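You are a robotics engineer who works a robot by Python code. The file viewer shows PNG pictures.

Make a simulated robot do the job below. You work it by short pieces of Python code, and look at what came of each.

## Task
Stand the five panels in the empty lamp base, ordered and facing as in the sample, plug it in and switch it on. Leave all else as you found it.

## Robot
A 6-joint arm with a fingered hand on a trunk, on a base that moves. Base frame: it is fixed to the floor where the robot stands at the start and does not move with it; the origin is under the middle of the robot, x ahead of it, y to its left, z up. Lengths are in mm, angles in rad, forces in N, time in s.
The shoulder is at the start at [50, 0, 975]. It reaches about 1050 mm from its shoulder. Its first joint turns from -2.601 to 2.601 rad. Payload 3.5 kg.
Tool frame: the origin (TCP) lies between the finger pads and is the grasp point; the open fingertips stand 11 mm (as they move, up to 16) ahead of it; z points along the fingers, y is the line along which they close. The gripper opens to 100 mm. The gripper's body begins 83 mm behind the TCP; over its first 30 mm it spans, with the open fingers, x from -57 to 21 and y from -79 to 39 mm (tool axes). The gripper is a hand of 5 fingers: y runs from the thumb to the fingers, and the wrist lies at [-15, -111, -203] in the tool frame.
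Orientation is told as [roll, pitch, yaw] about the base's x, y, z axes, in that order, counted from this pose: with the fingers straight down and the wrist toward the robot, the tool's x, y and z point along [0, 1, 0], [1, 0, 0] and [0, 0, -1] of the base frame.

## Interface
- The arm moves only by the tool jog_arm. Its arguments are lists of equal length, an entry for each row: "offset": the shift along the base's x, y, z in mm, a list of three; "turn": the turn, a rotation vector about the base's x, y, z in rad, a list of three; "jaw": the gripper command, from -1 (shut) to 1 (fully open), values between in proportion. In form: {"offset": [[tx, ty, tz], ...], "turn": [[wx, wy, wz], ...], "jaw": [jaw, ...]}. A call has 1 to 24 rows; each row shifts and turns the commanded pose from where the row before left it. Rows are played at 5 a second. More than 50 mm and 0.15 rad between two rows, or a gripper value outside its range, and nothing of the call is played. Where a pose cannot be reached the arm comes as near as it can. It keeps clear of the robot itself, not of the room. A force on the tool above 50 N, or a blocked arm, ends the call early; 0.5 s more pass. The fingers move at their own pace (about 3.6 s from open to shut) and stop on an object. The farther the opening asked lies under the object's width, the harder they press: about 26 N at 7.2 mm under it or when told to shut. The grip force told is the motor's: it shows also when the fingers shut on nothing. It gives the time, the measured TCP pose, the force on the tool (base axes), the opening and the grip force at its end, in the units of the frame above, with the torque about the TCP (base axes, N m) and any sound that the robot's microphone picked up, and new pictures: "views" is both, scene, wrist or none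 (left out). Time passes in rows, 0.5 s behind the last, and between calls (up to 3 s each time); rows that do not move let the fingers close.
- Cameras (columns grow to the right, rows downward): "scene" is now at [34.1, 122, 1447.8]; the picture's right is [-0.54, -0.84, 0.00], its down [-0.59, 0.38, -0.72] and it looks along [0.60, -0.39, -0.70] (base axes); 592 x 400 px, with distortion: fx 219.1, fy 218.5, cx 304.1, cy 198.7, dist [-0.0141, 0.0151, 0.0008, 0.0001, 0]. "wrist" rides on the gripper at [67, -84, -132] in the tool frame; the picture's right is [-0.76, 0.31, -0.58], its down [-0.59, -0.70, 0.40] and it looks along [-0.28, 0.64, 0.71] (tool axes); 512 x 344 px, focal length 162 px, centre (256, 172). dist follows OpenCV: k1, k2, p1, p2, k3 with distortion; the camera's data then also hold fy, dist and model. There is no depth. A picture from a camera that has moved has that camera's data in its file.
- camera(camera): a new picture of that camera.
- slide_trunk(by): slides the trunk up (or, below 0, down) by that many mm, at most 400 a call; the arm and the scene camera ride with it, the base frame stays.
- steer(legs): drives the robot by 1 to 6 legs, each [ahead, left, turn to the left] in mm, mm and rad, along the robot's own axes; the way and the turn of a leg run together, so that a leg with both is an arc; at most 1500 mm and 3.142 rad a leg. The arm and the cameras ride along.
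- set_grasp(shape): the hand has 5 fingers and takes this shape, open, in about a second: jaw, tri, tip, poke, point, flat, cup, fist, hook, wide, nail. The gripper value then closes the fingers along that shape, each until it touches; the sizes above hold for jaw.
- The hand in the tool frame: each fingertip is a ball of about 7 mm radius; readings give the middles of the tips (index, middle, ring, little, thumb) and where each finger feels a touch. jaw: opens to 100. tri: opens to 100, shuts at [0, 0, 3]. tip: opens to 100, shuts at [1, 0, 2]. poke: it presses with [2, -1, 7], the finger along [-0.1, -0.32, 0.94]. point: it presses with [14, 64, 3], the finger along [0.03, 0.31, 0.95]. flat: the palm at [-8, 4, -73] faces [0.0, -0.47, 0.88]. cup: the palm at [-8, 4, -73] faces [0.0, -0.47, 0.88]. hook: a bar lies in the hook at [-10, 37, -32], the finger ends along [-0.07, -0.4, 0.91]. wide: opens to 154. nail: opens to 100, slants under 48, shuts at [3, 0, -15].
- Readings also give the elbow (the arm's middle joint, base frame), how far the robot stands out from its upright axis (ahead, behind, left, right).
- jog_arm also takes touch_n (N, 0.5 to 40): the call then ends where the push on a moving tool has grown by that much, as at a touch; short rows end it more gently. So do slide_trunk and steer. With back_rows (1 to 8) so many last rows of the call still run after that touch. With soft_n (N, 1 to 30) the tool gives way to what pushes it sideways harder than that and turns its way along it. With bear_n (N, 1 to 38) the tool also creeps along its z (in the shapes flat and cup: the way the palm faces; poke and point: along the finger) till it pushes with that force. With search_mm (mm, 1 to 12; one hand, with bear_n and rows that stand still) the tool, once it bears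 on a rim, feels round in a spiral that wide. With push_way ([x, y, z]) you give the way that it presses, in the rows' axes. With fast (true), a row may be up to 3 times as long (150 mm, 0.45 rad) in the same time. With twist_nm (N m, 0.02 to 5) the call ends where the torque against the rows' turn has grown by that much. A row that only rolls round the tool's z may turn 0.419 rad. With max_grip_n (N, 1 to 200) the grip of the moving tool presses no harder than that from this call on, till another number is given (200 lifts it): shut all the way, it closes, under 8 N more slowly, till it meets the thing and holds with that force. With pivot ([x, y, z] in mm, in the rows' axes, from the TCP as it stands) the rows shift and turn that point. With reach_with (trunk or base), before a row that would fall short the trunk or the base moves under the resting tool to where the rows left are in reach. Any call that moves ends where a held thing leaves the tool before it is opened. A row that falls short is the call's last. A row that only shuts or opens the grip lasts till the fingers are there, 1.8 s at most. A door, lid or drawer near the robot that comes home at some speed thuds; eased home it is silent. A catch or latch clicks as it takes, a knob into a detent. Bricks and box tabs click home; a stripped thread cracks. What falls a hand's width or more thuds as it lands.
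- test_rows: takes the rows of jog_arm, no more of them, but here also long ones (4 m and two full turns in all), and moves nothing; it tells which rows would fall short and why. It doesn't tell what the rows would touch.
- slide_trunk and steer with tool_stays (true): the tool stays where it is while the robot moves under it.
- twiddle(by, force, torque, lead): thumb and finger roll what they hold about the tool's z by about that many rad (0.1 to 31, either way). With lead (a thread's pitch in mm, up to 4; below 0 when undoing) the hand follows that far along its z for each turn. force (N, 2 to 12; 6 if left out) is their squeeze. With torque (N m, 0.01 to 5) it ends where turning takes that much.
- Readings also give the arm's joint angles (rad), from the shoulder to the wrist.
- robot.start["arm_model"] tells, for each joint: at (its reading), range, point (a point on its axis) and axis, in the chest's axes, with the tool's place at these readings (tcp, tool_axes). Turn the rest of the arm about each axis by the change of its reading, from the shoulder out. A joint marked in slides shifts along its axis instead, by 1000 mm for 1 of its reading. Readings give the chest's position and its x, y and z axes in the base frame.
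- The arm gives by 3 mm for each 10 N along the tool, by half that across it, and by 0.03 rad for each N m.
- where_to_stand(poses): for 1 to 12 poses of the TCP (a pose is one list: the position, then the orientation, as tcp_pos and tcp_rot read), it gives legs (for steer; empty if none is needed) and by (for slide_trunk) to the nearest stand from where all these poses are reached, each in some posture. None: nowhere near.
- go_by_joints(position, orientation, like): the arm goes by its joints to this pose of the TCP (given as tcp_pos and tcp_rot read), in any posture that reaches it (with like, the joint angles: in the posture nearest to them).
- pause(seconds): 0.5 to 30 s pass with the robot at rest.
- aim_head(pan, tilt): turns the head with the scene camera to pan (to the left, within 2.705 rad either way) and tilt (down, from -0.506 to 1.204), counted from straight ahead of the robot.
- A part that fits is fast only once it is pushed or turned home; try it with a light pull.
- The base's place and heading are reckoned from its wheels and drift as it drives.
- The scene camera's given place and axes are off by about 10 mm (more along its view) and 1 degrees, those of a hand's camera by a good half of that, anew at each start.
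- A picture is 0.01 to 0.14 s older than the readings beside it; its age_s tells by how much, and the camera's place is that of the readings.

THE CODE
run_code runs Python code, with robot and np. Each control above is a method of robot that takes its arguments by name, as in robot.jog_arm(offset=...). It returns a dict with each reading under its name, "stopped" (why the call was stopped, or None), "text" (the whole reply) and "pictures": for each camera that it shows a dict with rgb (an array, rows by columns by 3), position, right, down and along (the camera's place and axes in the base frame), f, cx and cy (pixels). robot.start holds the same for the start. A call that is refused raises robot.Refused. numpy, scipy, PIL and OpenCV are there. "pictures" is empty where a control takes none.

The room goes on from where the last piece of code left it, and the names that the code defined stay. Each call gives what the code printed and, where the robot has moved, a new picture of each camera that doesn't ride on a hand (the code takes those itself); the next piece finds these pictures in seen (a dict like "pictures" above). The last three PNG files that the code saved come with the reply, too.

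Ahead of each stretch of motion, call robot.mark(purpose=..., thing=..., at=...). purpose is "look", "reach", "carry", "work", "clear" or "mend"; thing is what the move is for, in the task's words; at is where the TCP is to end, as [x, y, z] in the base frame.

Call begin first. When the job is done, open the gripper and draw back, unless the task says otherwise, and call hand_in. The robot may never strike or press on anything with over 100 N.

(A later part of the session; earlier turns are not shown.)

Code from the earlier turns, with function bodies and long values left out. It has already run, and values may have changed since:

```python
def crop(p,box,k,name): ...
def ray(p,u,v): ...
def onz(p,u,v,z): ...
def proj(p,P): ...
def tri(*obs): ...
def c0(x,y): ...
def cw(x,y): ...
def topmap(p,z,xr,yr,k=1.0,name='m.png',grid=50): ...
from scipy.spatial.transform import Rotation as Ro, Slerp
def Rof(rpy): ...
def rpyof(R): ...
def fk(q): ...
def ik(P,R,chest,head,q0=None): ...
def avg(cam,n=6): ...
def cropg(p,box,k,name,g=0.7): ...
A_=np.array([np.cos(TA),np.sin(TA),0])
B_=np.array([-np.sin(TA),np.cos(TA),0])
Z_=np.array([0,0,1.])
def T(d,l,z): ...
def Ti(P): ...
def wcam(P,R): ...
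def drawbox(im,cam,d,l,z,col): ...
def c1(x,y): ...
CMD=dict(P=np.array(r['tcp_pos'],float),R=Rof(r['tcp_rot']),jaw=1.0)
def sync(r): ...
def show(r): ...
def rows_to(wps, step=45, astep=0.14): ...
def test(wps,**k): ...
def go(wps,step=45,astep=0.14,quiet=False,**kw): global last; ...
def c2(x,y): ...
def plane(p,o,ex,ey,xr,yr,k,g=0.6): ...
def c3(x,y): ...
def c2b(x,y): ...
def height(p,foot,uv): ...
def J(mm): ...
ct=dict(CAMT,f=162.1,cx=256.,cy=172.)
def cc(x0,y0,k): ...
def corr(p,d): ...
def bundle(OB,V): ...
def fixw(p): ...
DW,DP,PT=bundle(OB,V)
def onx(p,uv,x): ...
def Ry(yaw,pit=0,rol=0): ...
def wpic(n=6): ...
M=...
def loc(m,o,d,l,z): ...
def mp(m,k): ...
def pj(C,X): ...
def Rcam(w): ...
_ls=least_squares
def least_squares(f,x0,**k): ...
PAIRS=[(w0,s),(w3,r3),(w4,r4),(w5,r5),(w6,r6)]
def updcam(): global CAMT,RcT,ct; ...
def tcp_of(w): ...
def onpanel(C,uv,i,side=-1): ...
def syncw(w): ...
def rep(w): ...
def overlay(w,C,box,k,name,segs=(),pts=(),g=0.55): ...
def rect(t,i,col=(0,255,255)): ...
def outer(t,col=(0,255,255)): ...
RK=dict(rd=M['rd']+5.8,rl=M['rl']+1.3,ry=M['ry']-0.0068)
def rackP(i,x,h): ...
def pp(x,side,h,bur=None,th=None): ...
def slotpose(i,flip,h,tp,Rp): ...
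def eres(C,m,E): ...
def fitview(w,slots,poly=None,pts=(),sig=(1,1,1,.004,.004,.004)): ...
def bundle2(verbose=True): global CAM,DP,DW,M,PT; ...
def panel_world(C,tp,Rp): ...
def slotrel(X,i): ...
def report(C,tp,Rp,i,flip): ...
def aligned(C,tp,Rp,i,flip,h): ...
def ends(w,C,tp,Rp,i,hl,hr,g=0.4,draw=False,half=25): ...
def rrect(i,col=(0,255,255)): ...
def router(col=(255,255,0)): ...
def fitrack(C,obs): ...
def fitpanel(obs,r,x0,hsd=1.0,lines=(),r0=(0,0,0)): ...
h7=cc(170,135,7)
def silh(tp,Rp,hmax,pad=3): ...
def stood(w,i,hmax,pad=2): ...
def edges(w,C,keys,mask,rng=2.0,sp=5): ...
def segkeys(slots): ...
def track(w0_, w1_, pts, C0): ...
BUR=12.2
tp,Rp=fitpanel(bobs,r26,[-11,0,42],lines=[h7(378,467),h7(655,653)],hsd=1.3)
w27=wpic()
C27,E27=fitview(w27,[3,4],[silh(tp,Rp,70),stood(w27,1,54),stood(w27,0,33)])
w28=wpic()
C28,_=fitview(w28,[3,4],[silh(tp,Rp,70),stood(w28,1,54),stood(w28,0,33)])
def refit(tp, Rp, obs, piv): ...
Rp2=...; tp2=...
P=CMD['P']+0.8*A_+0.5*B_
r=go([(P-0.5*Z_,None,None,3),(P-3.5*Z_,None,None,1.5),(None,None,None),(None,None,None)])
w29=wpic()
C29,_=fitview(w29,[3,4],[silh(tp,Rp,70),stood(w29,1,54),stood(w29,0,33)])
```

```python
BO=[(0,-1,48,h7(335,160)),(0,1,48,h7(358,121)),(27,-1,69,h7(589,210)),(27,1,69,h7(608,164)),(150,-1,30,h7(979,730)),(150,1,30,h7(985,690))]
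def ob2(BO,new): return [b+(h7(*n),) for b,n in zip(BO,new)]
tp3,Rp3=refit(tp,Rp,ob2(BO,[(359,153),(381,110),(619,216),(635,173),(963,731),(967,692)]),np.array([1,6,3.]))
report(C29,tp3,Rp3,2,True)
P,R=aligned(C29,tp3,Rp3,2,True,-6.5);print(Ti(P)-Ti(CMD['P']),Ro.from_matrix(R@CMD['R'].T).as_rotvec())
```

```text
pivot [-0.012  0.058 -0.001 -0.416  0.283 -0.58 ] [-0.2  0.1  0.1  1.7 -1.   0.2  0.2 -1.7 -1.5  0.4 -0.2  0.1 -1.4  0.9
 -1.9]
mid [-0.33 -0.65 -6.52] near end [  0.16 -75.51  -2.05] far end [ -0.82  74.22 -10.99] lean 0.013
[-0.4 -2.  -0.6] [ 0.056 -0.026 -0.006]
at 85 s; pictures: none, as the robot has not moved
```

```python
R=Ro.from_rotvec(0.058*A_).as_matrix()@CMD['R'];P0=CMD['P'].copy()
r=go([(P0+0.9*B_,None,None),(P0-1.6*B_-4.6*Z_,R,None,1.3),(None,None,None),(None,None,None)],astep=0.015);print(r['fingertips'])
w30=wpic();rep(w30);r30=r
C30,_=fitview(w30,[3,4],[silh(tp,Rp,70),stood(w30,1,54),stood(w30,0,33)]);report(C30,tp3,Rp3,2,True)
Lc,Rc=ends(w30,C30,tp3,Rp3,2,47.8,29.5,g=0.5)
overlay(w30,C30,(170,135,330,275),7,'c.png',[],[],0.5)
```

```text
{'stopped': None, 'time_s': 86.8, 'tcp_pos': [633.0, -53.3, 906.5], 'tcp_rot': [-0.067, -0.028, 2.944], 'wrist_force': [2.4, 5.7, 7.3], 'mean force': [1.84, 5.42, 7.57], 'wrist_torque': [-0.01, 0.03, -0.04], 'finger_gap': 11.3, 'finger_force': 13.1, 'touch': [[1.2, 10.2, 2.8], None, None, None, [0.3, 1.9, 2.1]], 'joint angles': [-0.747, 1.428, 0.0, 0.241, 0.501, -1.888, -2.389], "joints allow a turn about the tool's z of": [5.061, -0.349]}
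table [ 116.9 -328.8  906.5]
[[1.3, 14.9, 3.5], [-9.5, -14.2, -47.9], [-22.3, -18.9, -54.6], [-32.0, -16.2, -62.3], [-0.5, -3.5, 1.5]]
tcp [ 116.4 -329.3  907.2] rpy [-0.0672, -0.0292, 3.1657]
view [-0.08  0.57  1.57] [-0.   0.5 -0.4] 118 edge pts, rms px 0.16
mid [-0.88  1.72 -7.09] near end [ -0.63 -73.28  -7.33] far end [-1.12 76.72 -6.85] lean 0.007
at 87 s; pictures: scene, a.png, b.png, c.png
```

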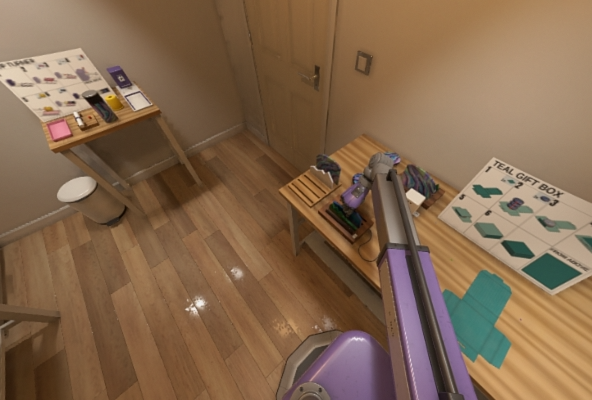

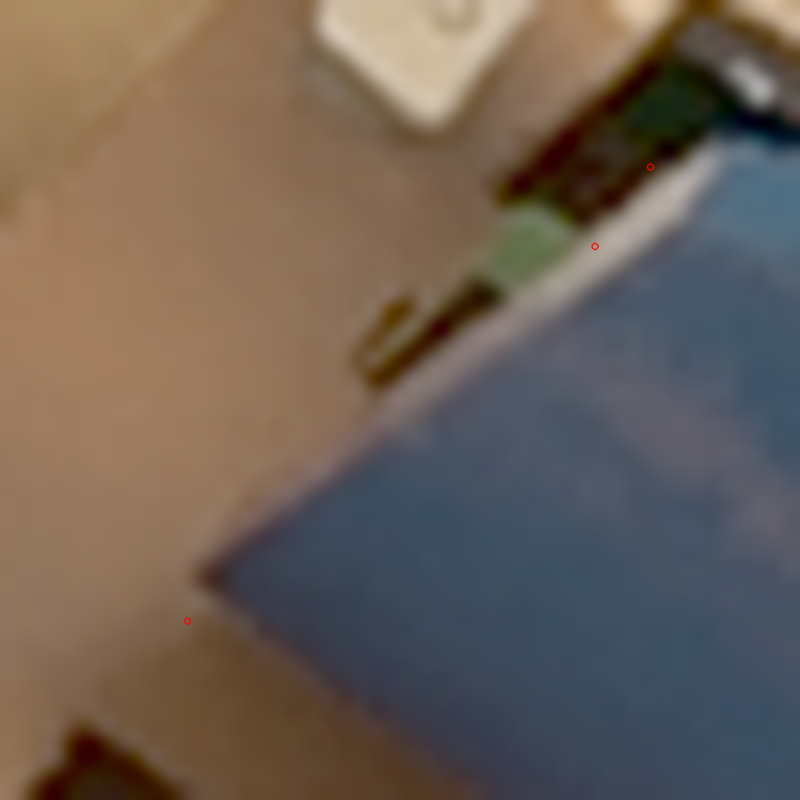

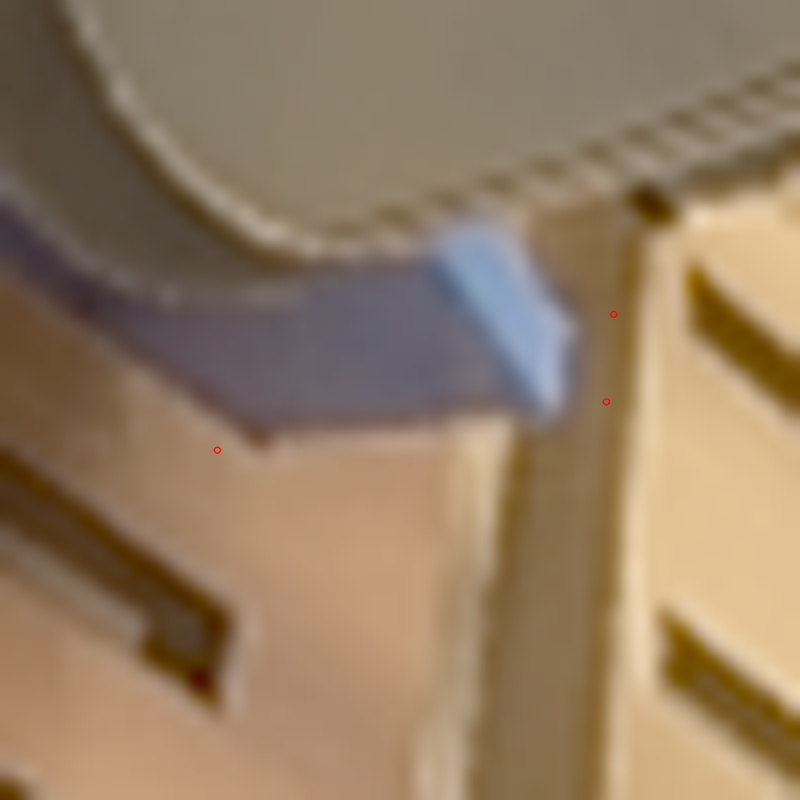

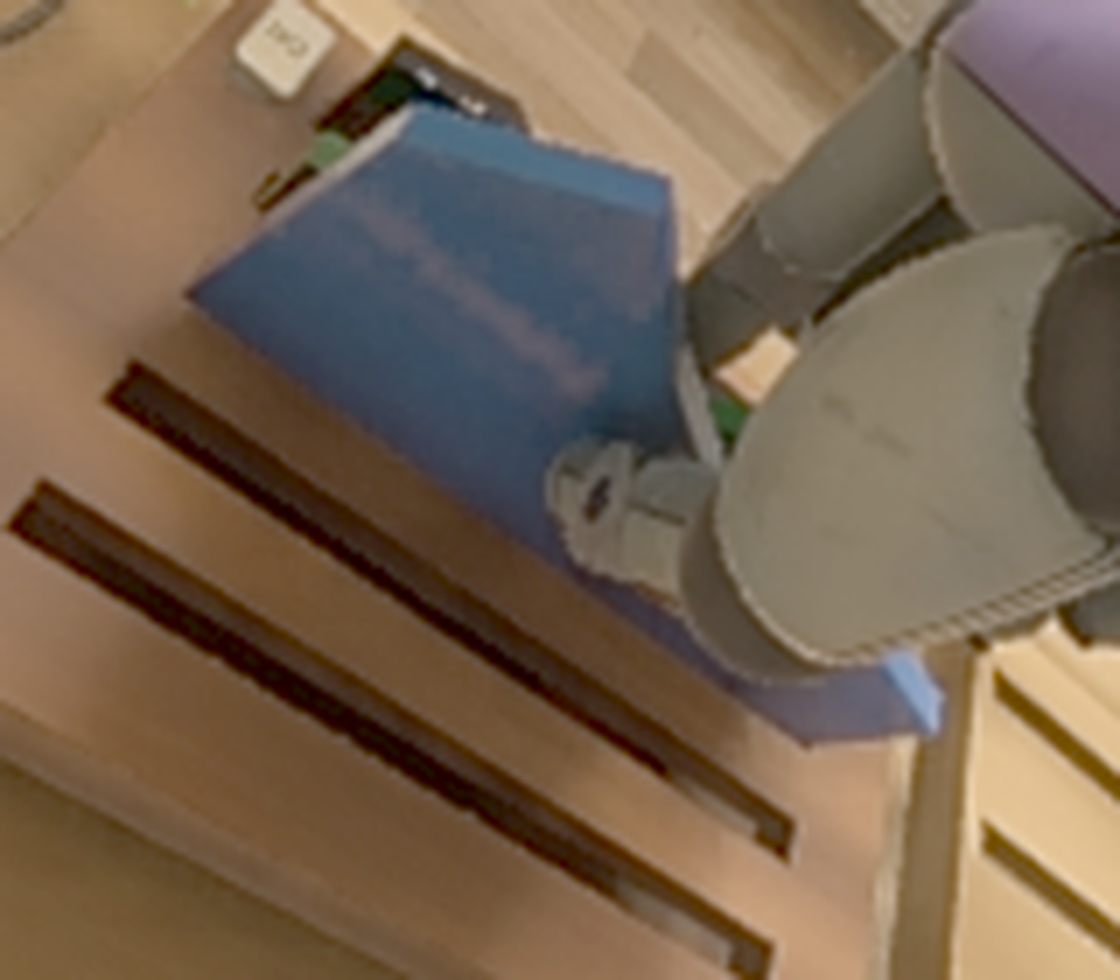

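```python
robot.mark(purpose='mend',thing='blue panel',at=(CMD['P']+3*B_).round().tolist())
print(Ti(CMD['P']))
r=go([(CMD['P']+2.8*B_+3.6*Z_,None,None,2.5),(None,None,None),(None,None,None),(None,None,None)]);print(r['fingertips'])
F=np.array(r['mean force']);print('F a,b,z',F@A_,F@B_,F[2])
w31=wpic();rep(w31);r31=r
C31,_=fitview(w31,[3,4],[silh(tp,Rp,70),stood(w31,1,54),stood(w31,0,33)])
overlay(w31,C31,(170,135,330,275),7,'c.png',[],[],0.5)
overlay(w31,C31,(182,157,222,197),20,'b.png',rect('S',2)[1:2]+rect('S',3),[],0.5)
```

```text
[ 117.9 -329.2  905.2]
{'stopped': None, 'time_s': 87.9, 'tcp_pos': [634.2, -52.8, 907.1], 'tcp_rot': [-0.067, -0.027, 2.949], 'wrist_force': [0.9, 0.4, 0.6], 'mean force': [-0.14, 1.07, 1.2], 'wrist_torque': [-0.03, 0.02, 0.01], 'finger_gap': 11.3, 'finger_force': 13.0, 'touch': [[0.7, 9.6, 3.2], None, None, None, [0.3, 1.9, 2.4]], 'joint angles': [-0.749, 1.428, 0.0, 0.243, 0.501, -1.89, -2.388], "joints allow a turn about the tool's z of": [5.061, -0.349]}
table [ 117.9 -328.1  907.1]
[[1.3, 14.9, 3.5], [-9.5, -14.2, -47.9], [-22.3, -18.9, -54.6], [-32.0, -16.2, -62.3], [-0.1, -2.7, 1.9]]
F a,b,z -0.36810328444482154 1.0143963584225522 1.2
tcp [ 116.  -329.4  906.3] rpy [-0.0663, -0.0269, 3.1669]
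view [0.72 1.37 0.55] [-0.2  2.  -0.2] 117 edge pts, rms px 0.16
at 88 s; pictures: scene, c.png, b.png
```

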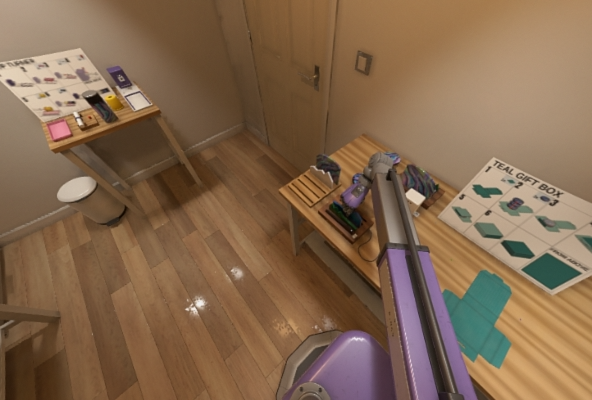

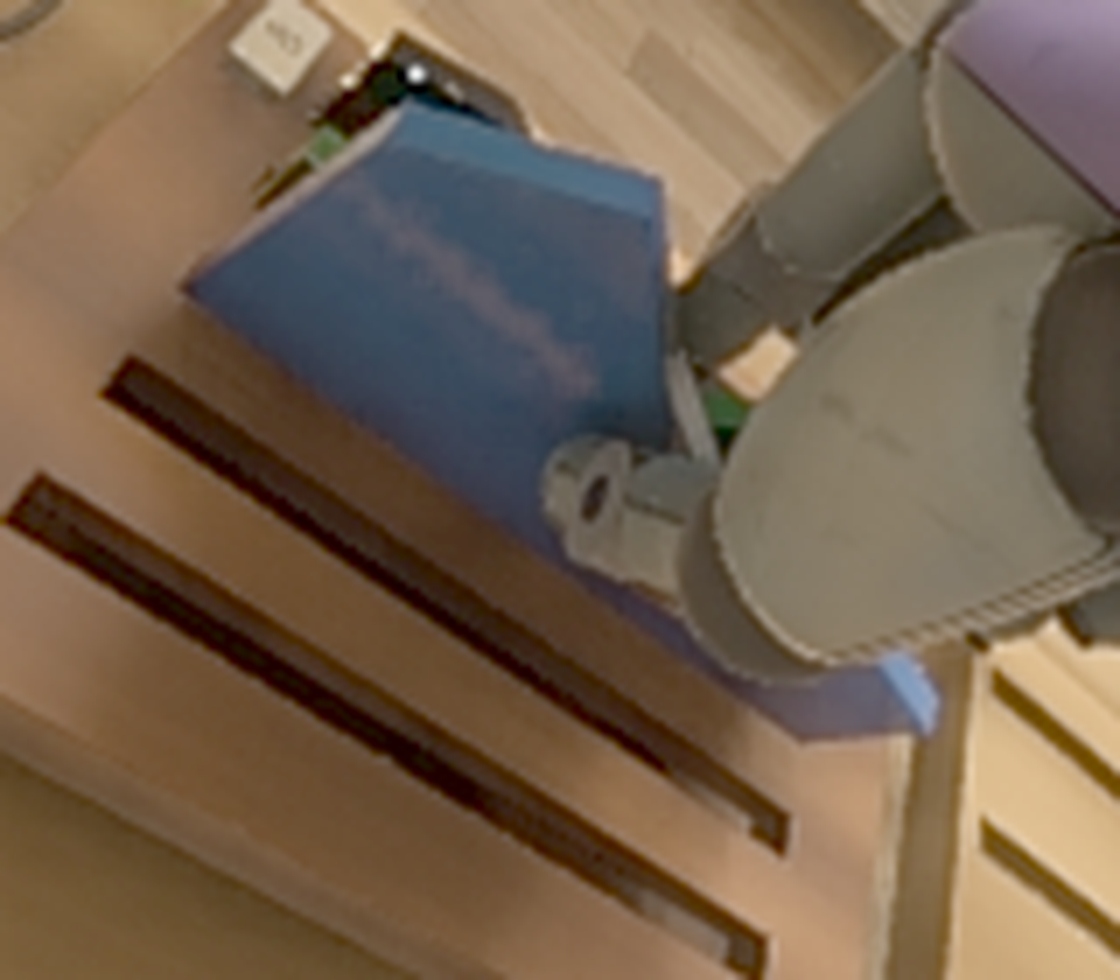

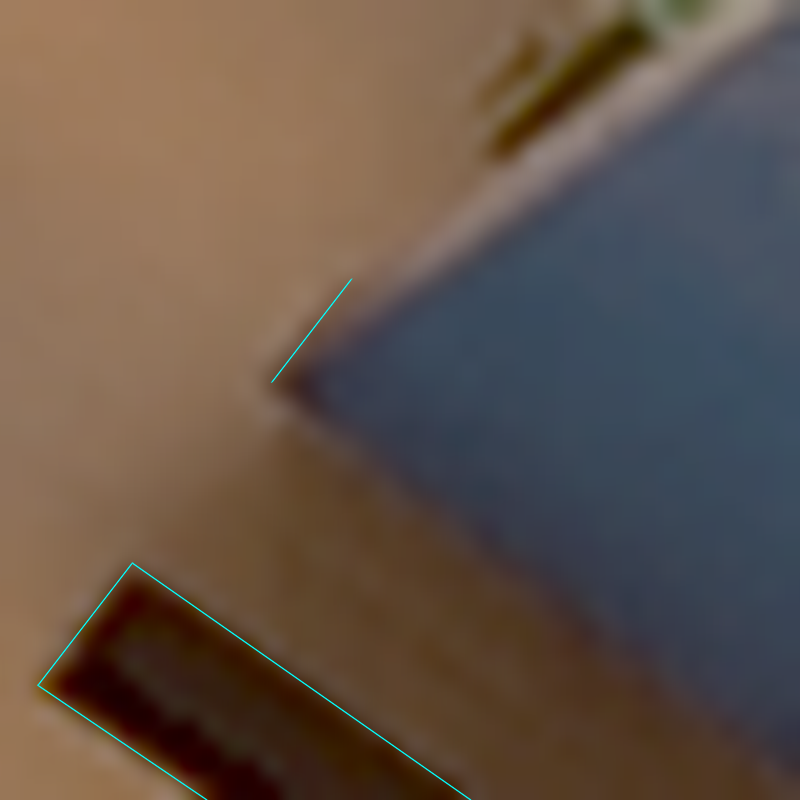

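```python
def Fab(r):
    F=np.array(r.get('mean force',r['wrist_force']));print('F a,b,z',np.round([F@A_,F@B_,F[2]],2))
STILL=[(None,None,None)]*3
r=go([(CMD['P']+2.0*B_+0.6*Z_,None,None,2.5)]+STILL);print(r['fingertips']);Fab(r)
w32=wpic();rep(w32);r32=r
C32,_=fitview(w32,[3,4],[silh(tp,Rp,70),stood(w32,1,54),stood(w32,0,33)])
overlay(w32,C32,(170,135,330,275),7,'c.png',[],[],0.5)
overlay(w32,C32,(182,157,222,197),20,'b.png',rect('S',2)[1:2]+rect('S',3),[],0.5)
```

```text
{'stopped': None, 'time_s': 88.8, 'tcp_pos': [634.6, -52.0, 905.9], 'tcp_rot': [-0.066, -0.027, 2.95], 'wrist_force': [-0.7, -3.2, 0.2], 'mean force': [-1.15, -2.93, 0.04], 'wrist_torque': [-0.02, 0.01, 0.04], 'finger_gap': 11.3, 'finger_force': 13.3, 'touch': [[0.8, 9.3, 3.2], None, None, None, [0.7, 2.2, 1.6]], 'joint angles': [-0.75, 1.428, 0.0, 0.244, 0.499, -1.89, -2.388], "joints allow a turn about the tool's z of": [5.061, -0.349]}
table [ 118.2 -327.2  905.9]
[[1.3, 14.9, 3.5], [-9.5, -14.2, -47.9], [-22.3, -18.9, -54.6], [-32.0, -16.2, -62.3], [-0.1, -2.7, 1.9]]
F a,b,z [-0.49 -3.11  0.04]
tcp [ 115.8 -326.7  906.8] rpy [-0.0651, -0.028, 3.166]
view [-0.8   0.76  0.46] [ 0.7 -1.4 -1.1] 120 edge pts, rms px 0.17
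at 89 s; pictures: scene, c.png, b.png
```

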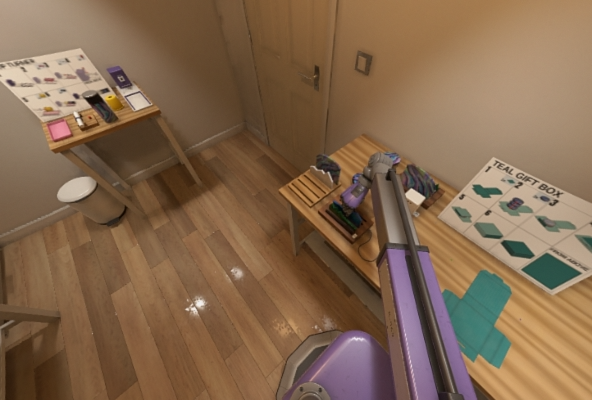

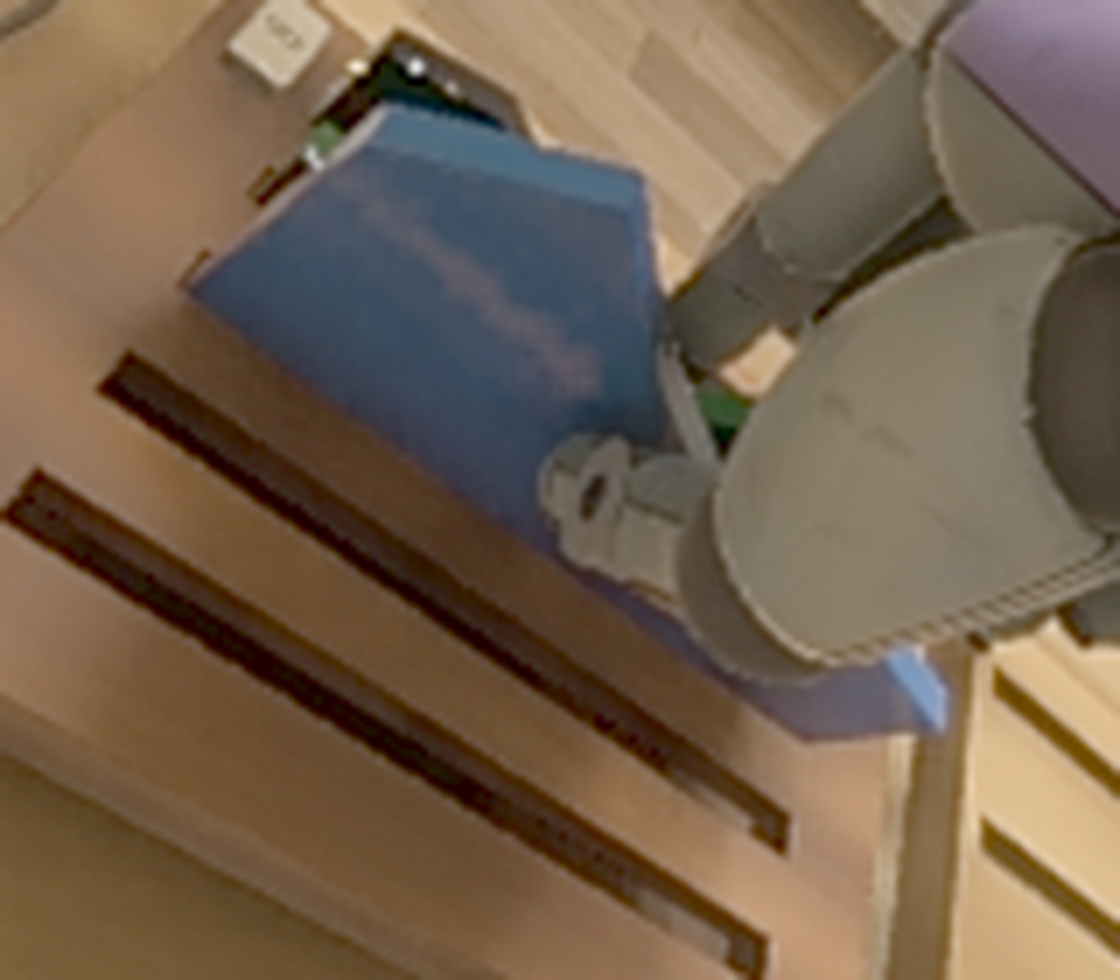

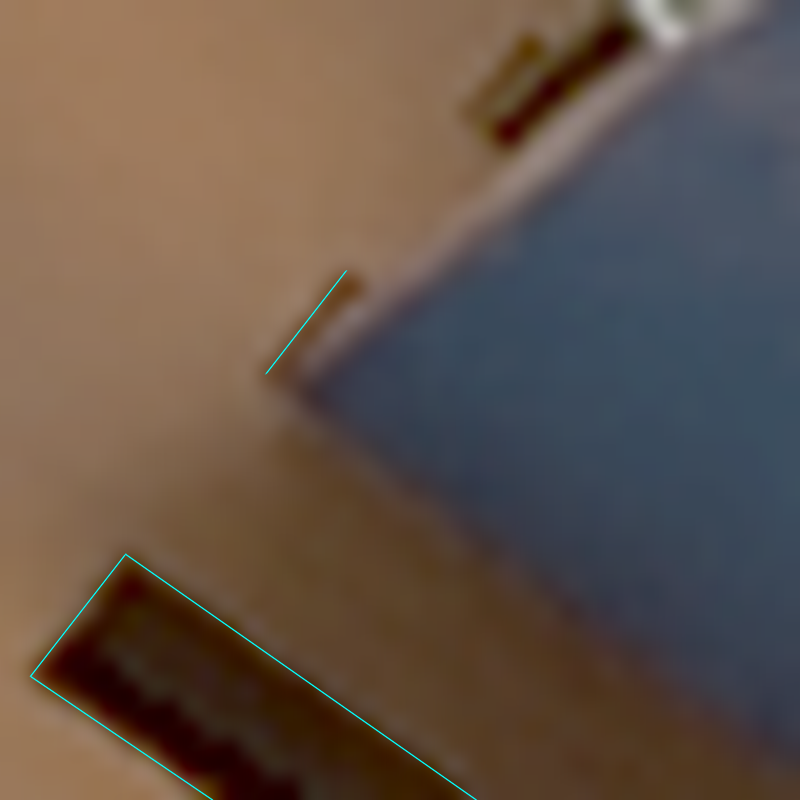

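```python
robot.mark(purpose='carry',thing='blue panel',at=(CMD['P']-7*Z_).round().tolist())
tp4,Rp4=refit(tp,Rp,ob2(BO,[(367,144),(388,104),(627,213),(644,171),(944,731),(950,692)]),np.array([1,6,3.]));report(C32,tp4,Rp4,2,True)
r=go([(CMD['P']-1.2*B_-2.5*Z_,None,None,2),(CMD['P']-1.4*B_-7*Z_,None,None,2)]+STILL);Fab(r)
w33=wpic();rep(w33);r33=r
C33,_=fitview(w33,[3,4],[silh(tp,Rp,70),stood(w33,1,54),stood(w33,0,33)]);report(C33,tp4,Rp4,2,True)
Pw,Rw,_,_=panel_world(C33,tp4,Rp4)
overlay(w33,C33,(170,135,330,275),7,'c.png',[],[Pw+Rw@pp(*b[:3]) for b in BO],0.5)
```

```text
pivot [ 0.002  0.09   0.     0.211  0.343 -0.268] [-0.2  0.9  0.4  1.2 -0.2  0.5  0.1 -1.6 -0.5  0.4 -0.2  0.4  0.7  1.1
 -0.9]
mid [ 0.21  1.21 -8.23] near end [  0.56 -73.75  -5.79] far end [ -0.15  76.17 -10.67] lean -0.01
{'stopped': None, 'time_s': 90.5, 'tcp_pos': [634.5, -52.5, 901.3], 'tcp_rot': [-0.067, -0.027, 2.95], 'wrist_force': [-1.9, -4.3, 2.0], 'mean force': [-1.22, -4.19, 1.89], 'wrist_torque': [0.02, 0.01, 0.01], 'finger_gap': 11.3, 'finger_force': 13.3, 'touch': [[1.4, 10.0, 2.2], None, None, None, [1.5, 2.1, 1.7]], 'joint angles': [-0.749, 1.421, 0.0, 0.244, 0.497, -1.883, -2.393], "joints allow a turn about the tool's z of": [5.061, -0.349]}
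table [ 118.2 -327.7  901.3]
F a,b,z [-0.28 -4.35  1.89]
tcp [ 116.  -328.2  900.4] rpy [-0.0666, -0.0267, 3.1668]
view [-0.01  0.57 -0.1 ] [ 0.5  0.1 -0.9] 117 edge pts, rms px 0.17
mid [  0.41   0.3  -13.5 ] near end [  0.75 -74.67 -11.24] far end [  0.07  75.26 -15.77] lean -0.01
at 91 s; pictures: scene, c.png
```

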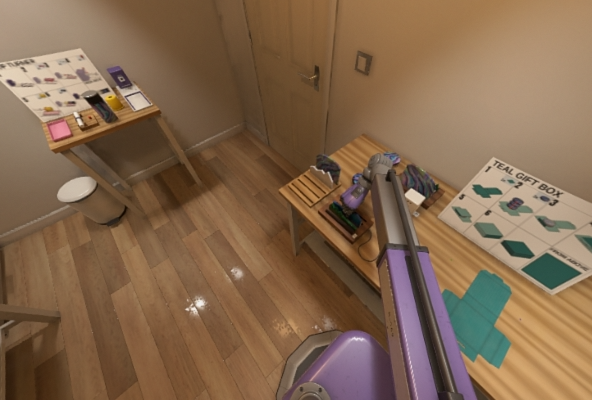

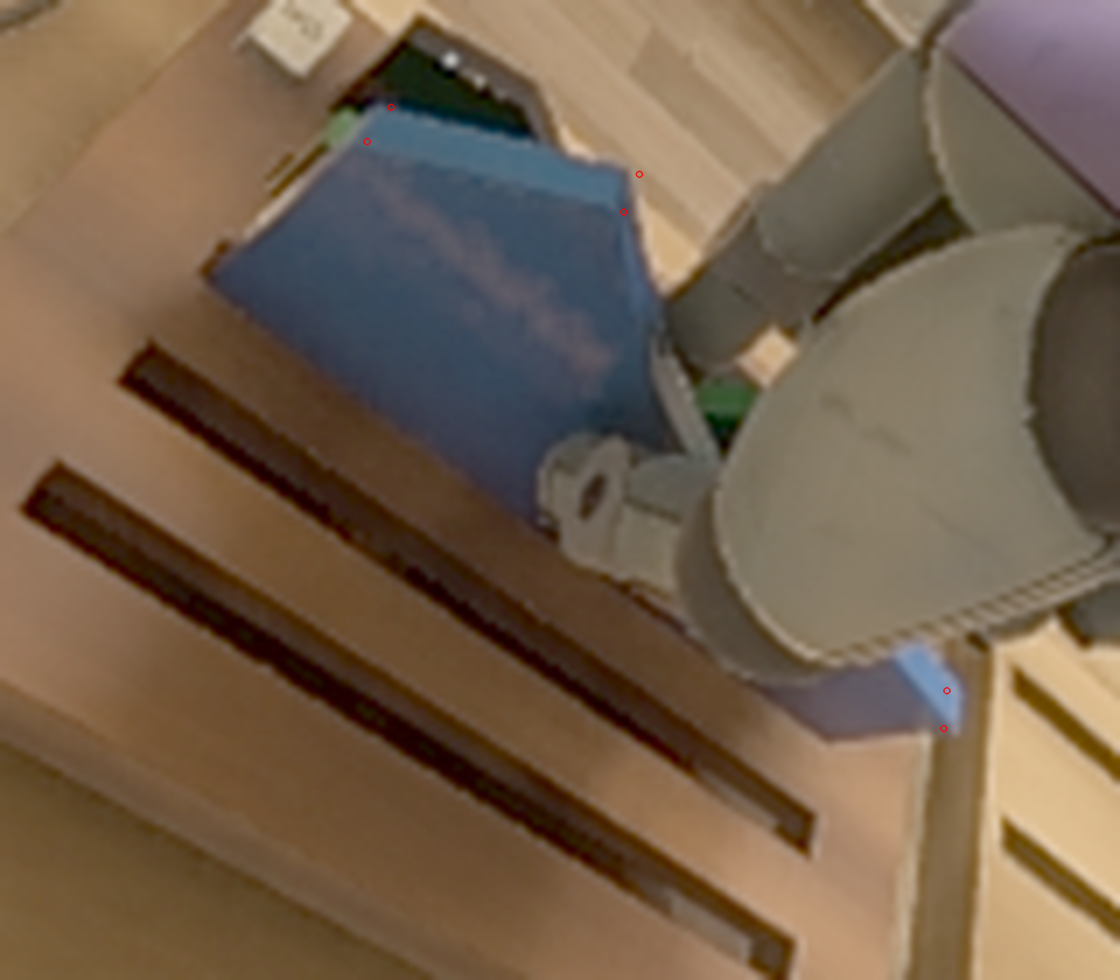

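```python
tp5,Rp5=refit(tp,Rp,ob2(BO,[(351,148),(376,105),(610,210),(627,169),(958,734),(964,695)]),np.array([1,6,3.]));report(C33,tp5,Rp5,2,True)
Pw,Rw,_,_=panel_world(C33,tp5,Rp5)
if max(slotrel(Pw+Rw@[sx,0,0],2)[2] for sx in(-75,75))<-10:
    robot.mark(purpose='clear',thing='blue panel',at=(CMD['P']+70*Z_).round().tolist())
    P0=CMD['P']-2*B_
    r=go([(P0,None,None),(None,None,J(27)),(P0+24*Z_,None,None,12),(P0+72*Z_+12*B_,Ry(2.9),None,25)])
    w34=wpic();PAIRS.append((w34,r));rep(w34)
    C34,E34=fitview(w34,[3,4],[stood(w34,2,70),stood(w34,1,54),stood(w34,0,33)])
    def final(i,flip,x,s_,h): 
        Rw=Ry(M['by']+(np.pi if flip else 0));return loc(M,'b',(i-2)*M['sp'],0,M['bz']-BUR)+Rw@pp(x,s_,h)
    overlay(w34,C34,(110,130,330,344),5,'a.png',rect('S',3),[final(2,True,*b[:3]) for b in BO],0.55)
```

```text
pivot [-0.014  0.052  0.011  0.348  0.286 -0.221] [ 0.7  0.1 -0.1  2.  -0.6  0.7  0.5 -1.8 -0.5  0.4  0.1  0.2  1.2  1.
 -0.7]
mid [ -0.04   1.73 -13.05] near end [ -0.51 -73.27 -13.65] far end [  0.43  76.72 -12.46] lean 0.006
{'stopped': None, 'time_s': 92.9, 'tcp_pos': [635.2, -41.6, 972.1], 'tcp_rot': [0.006, -0.004, 2.678], 'wrist_force': [-1.0, -0.3, 0.5], 'wrist_torque': [-0.01, 0.0, 0.01], 'finger_gap': 24.8, 'finger_force': 0.2, 'joint angles': [-0.747, 1.52, 0.0, 0.23, 0.559, -1.866, -2.07], "joints allow a turn about the tool's z of": [4.363, -0.349]}
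table [ 116.5 -316.9  972.1]
tcp [ 114.9 -317.2  971.5] rpy [0.0062, -0.0065, 2.8966]
view [0.17 0.49 0.29] [-0.6  1.5 -1. ] 85 edge pts, rms px 0.16
at 93 s; pictures: scene, a.png
```

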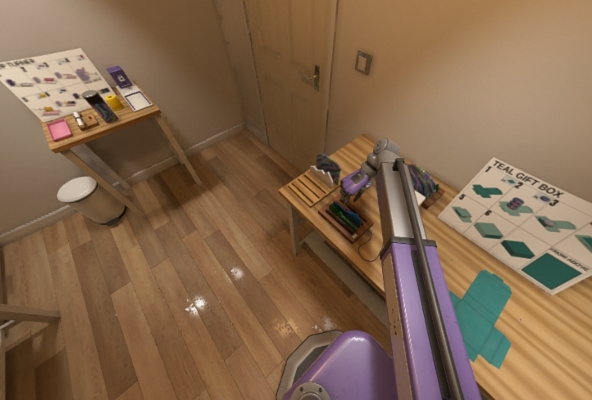

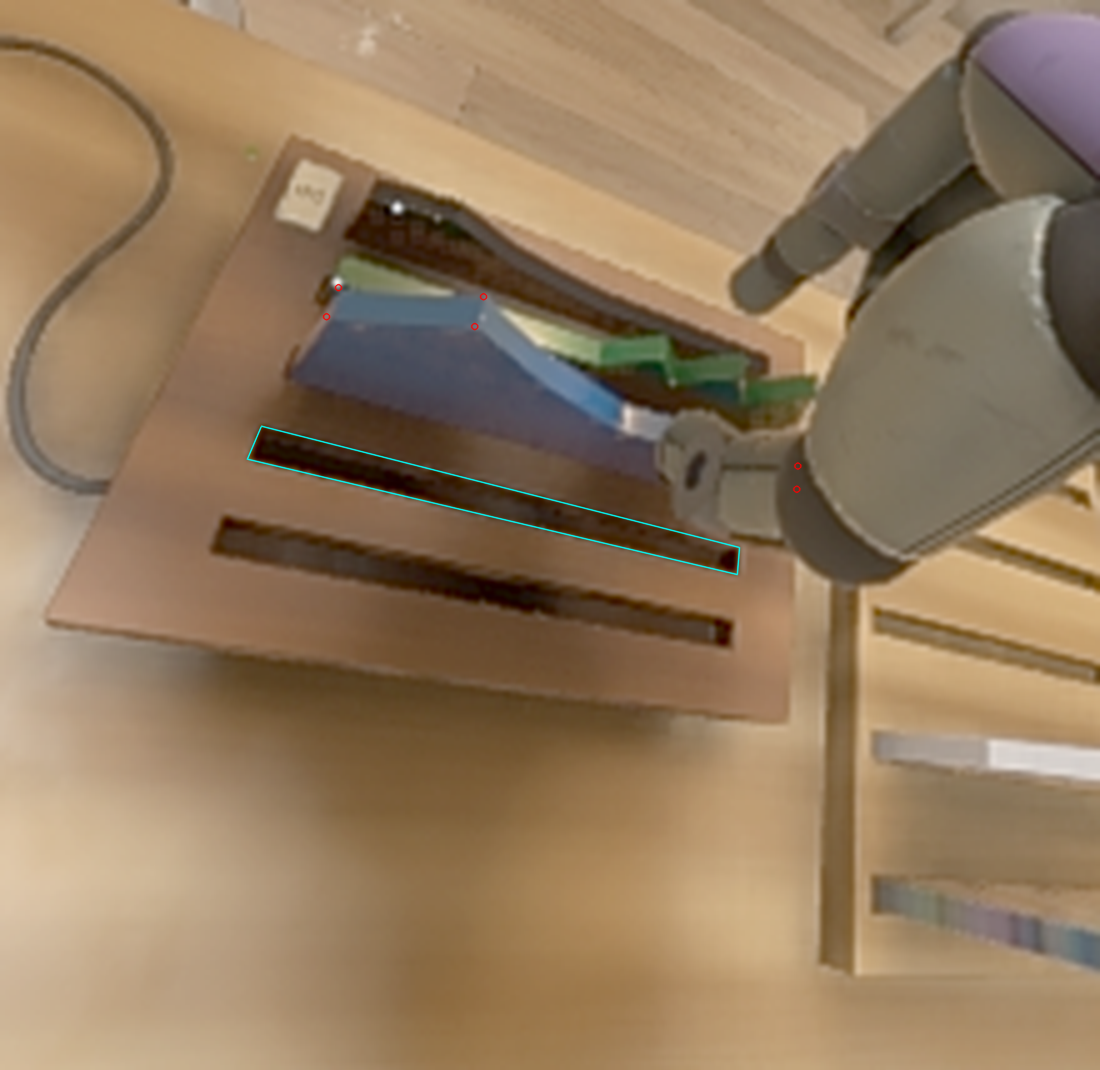

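```python
g34=cc(110,130,5)
for n,u1,u2,z in [('white foot',(872,731),(872,757),0),('white shoulder',(990,739),(990,771),48.7),('sky foot',(872,876),(873,908),0)]:
    print(n,Ti(onz(C34,*g34(*u1),M['rz']+z)),Ti(onz(C34,*g34(*u2),M['rz']+z)))
G=rackP(3,80.5,62.5)
robot.mark(purpose='reach',thing='white panel',at=G.round().tolist())
r=go([(G+62*Z_-22*A_-18*B_,Ry(0.12,-0.06),J(19)),(G+32*Z_-2*A_,Ry(RK['ry'],-0.06),None,20)],astep=0.147)
w35=wpic();rep(w35);PAIRS.append((w35,r));print(Ti(G),r['fingertips']);r35=r
WP=[(0,36.9),(22.5,52.6),(44.5,44.8),(78.6,71),(94.9,60.6),(116.7,90.7),(150,48.7)]
SP=[(0,80),(30,110.2),(53,120.4),(79,127),(112,125.7),(150,106.4)]
overlay(w35,corr(w35,DW),(100,70,370,344),4,'a.png',sum([rrect(i) for i in range(4)],[])+router(),[rackP(3,x,h)+s_*3.7*A_ for x,h in WP for s_ in(-1,1)]+[rackP(4,x,h)-3.7*A_ for x,h in SP],0.55)
```

```text
white foot [ 171.8 -168.4  857.7] [ 179.4 -168.4  857.7]
white shoulder [ 171.8 -164.4  906.4] [ 180.2 -165.4  906.4]
sky foot [ 211.8 -168.2  857.7] [ 219.8 -167.7  857.7]
{'stopped': None, 'time_s': 97.8, 'tcp_pos': [739.0, 156.7, 949.3], 'tcp_rot': [-0.001, -0.06, -0.213], 'wrist_force': [-0.3, 0.3, 0.5], 'wrist_torque': [-0.02, -0.01, -0.01], 'finger_gap': 18.6, 'finger_force': 0.0, 'joint angles': [-1.112, 1.489, 0.0, 0.297, -0.67, -1.215, 1.267], "joints allow a turn about the tool's z of": [0.349, -2.094]}
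table [ 175.  -100.8  949.3]
tcp [ 174.4 -101.1  948.6] rpy [-0.0012, -0.0611, 0.004]
[175.8 -98.2 920.2] [[-0.1, 16.8, 3.5], [-8.2, -12.2, -32.3], [-23.7, -16.6, -40.6], [-32.3, -16.3, -48.4], [1.1, -18.5, 3.3]]
at 98 s; pictures: scene, a.png
```

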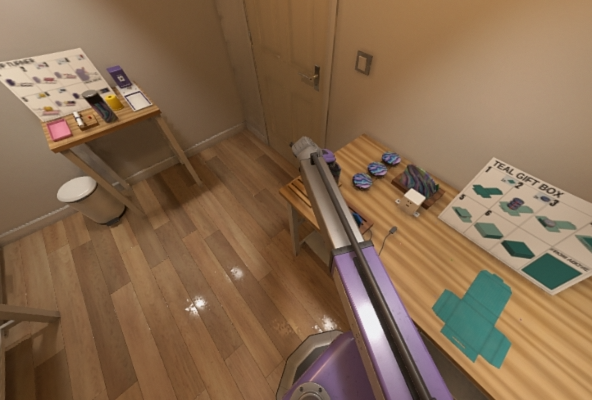

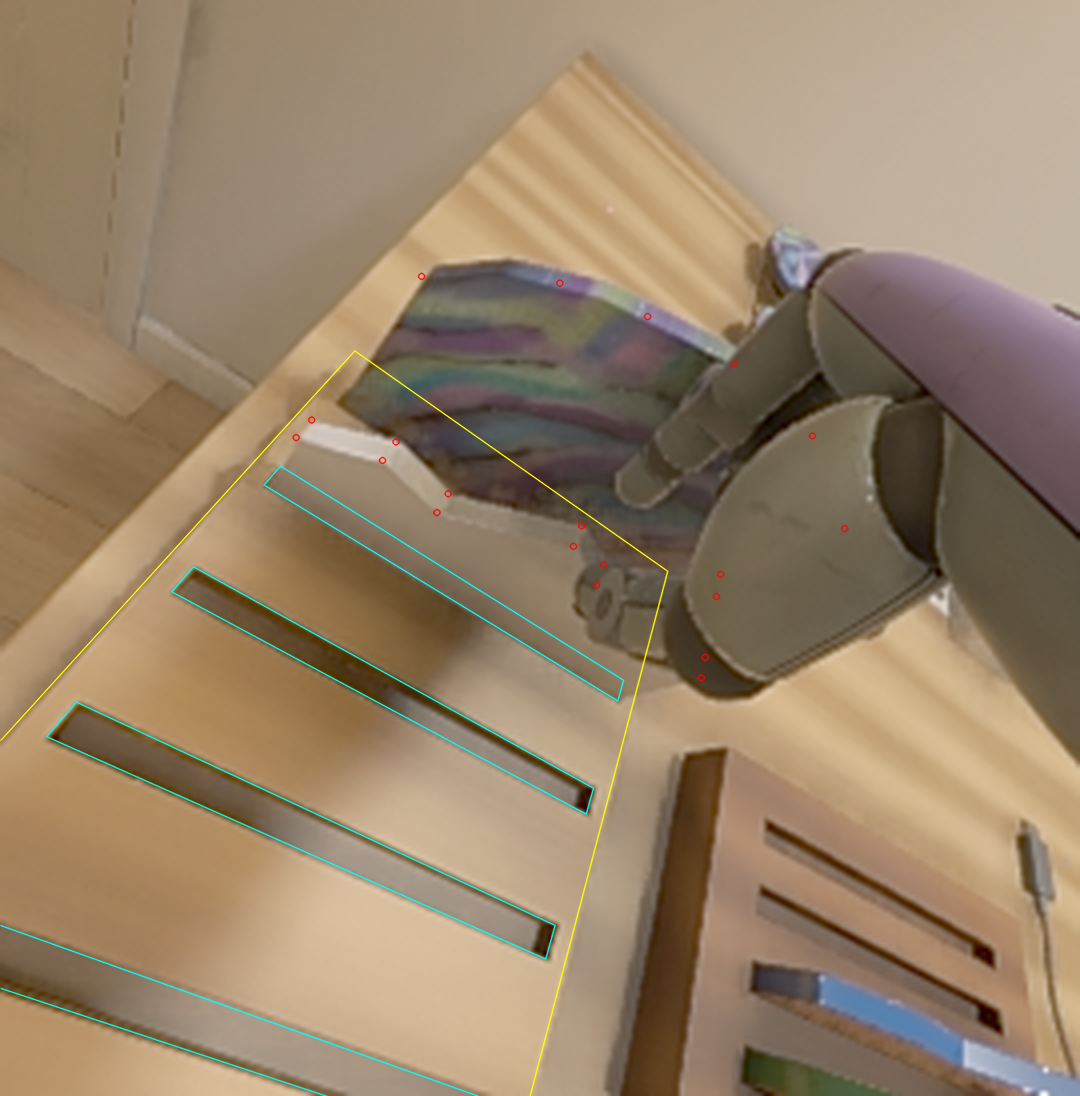

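```python
d=CMD['P']-tcp_of(w35)[0];print(d)
G=rackP(3,80.5,62.5)+0.5*d+0.5*A_
r=go([(G+10*Z_,None,None,12),(G,None,None,10)]+STILL[:2]);Fab(r)
if not r.get('touch') and not r['stopped']:
    r=go([(None,None,-1)],max_grip_n=15);print(r['fingertips'])
w36=wpic();rep(w36);PAIRS.append((w36,r));r36=r
overlay(w36,corr(w36,DW),(130,70,370,310),4,'a.png',sum([rrect(i) for i in range(1,4)],[]),[],0.55)
```

```text
[0.095 2.901 3.544]
{'stopped': None, 'time_s': 98.8, 'tcp_pos': [739.5, 158.3, 920.3], 'tcp_rot': [-0.001, -0.06, -0.213], 'wrist_force': [-0.7, -0.4, -0.3], 'mean force': [-0.18, -0.14, -0.19], 'wrist_torque': [0.01, 0.0, 0.01], 'finger_gap': 18.6, 'finger_force': 0.1, 'joint angles': [-1.112, 1.452, 0.0, 0.302, -0.681, -1.183, 1.292], "joints allow a turn about the tool's z of": [0.175, -2.094]}
table [175.1 -99.2 920.3]
F a,b,z [-0.15 -0.18 -0.19]
{'stopped': None, 'time_s': 100.7, 'tcp_pos': [739.5, 158.3, 920.1], 'tcp_rot': [-0.001, -0.06, -0.213], 'wrist_force': [0.3, -0.5, 0.5], 'mean force': [-0.16, 0.08, -0.1], 'wrist_torque': [-0.01, 0.01, -0.02], 'finger_gap': 4.4, 'finger_force': 15.1, 'touch': [[1.0, 8.0, 1.6], None, None, None, [0.7, 0.3, 3.1]], 'joint angles': [-1.112, 1.45, 0.0, 0.302, -0.679, -1.183, 1.292], "joints allow a turn about the tool's z of": [0.175, -2.094]}
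table [175.1 -99.2 920.1]
[[0.5, 12.7, 3.0], [-9.5, -12.3, -35.2], [-22.5, -18.5, -46.4], [-32.0, -18.1, -56.4], [0.4, -5.0, 1.5]]
tcp [174.8 -99.4 919.3] rpy [0.0002, -0.0607, 0.0046]
at 101 s; pictures: scene, a.png
```

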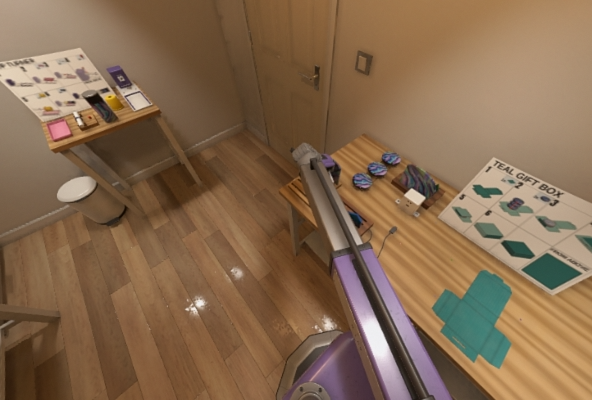

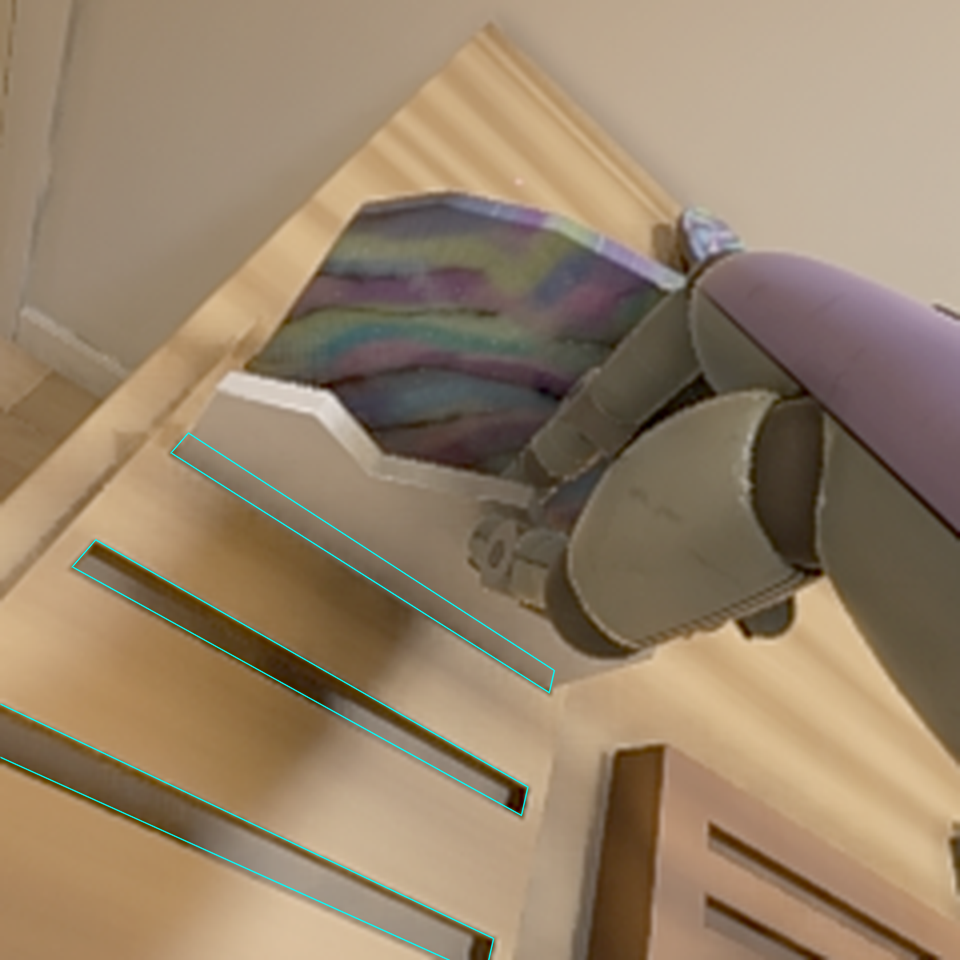

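```python
G=CMD['P'].copy()
robot.mark(purpose='carry',thing='white panel',at=T(135,-311,932).round().tolist())
r=go([(G+17*Z_+0.8*A_,None,None,6),(G+48*Z_-8*A_,None,None,17),(T(140,-110,995),Ry(0.1,-0.06),None,22)])
r=go([(T(118,-150,1010),Ry(0.9,-0.06),None),(T(153,-270,1012),Ry(2.9,-0.06),None)],astep=0.14);print(r['fingertips'])
w37=wpic();rep(w37);PAIRS.append((w37,r));r37=r
P,R=tcp_of(w37)
overlay(w37,corr(w37,DW),(160,140,320,280),7,'a.png',[],[P+R@t for t in r['touch'] if t],0.7)
```

```text
{'stopped': None, 'time_s': 102.6, 'tcp_pos': [702.2, 152.4, 992.6], 'tcp_rot': [-0.001, -0.062, -0.121], 'wrist_force': [-0.4, -0.3, -1.6], 'wrist_torque': [0.0, -0.01, 0.01], 'finger_gap': 2.8, 'finger_force': 15.1, 'touch': [[1.9, 7.5, 2.8], None, None, None, [1.5, -1.1, 2.7]], 'joint angles': [-1.14, 1.543, 0.0, 0.258, -0.644, -1.216, 1.176], "joints allow a turn about the tool's z of": [0.698, -2.269]}
table [ 140.  -113.   992.6]
{'stopped': None, 'time_s': 107.3, 'tcp_pos': [680.0, -5.9, 1007.7], 'tcp_rot': [0.006, -0.064, 2.681], 'wrist_force': [0.1, -0.1, -1.0], 'wrist_torque': [0.05, 0.0, -0.06], 'finger_gap': 2.8, 'finger_force': 15.7, 'touch': [[1.1, 8.7, 3.0], None, None, None, [0.1, 0.5, 3.0]], 'joint angles': [-0.744, 1.564, 0.0, 0.291, 0.62, -1.932, -2.033], "joints allow a turn about the tool's z of": [0.349, -0.175]}
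table [ 152.5 -272.4 1007.7]
[[0.5, 12.7, 3.0], [-8.0, -15.5, -48.2], [-23.2, -19.6, -55.7], [-31.0, -17.4, -62.9], [0.4, -4.7, 2.3]]
tcp [ 152.  -274.2 1009.3] rpy [0.0041, -0.0628, 2.8982]
at 107 s; pictures: scene, a.png
```

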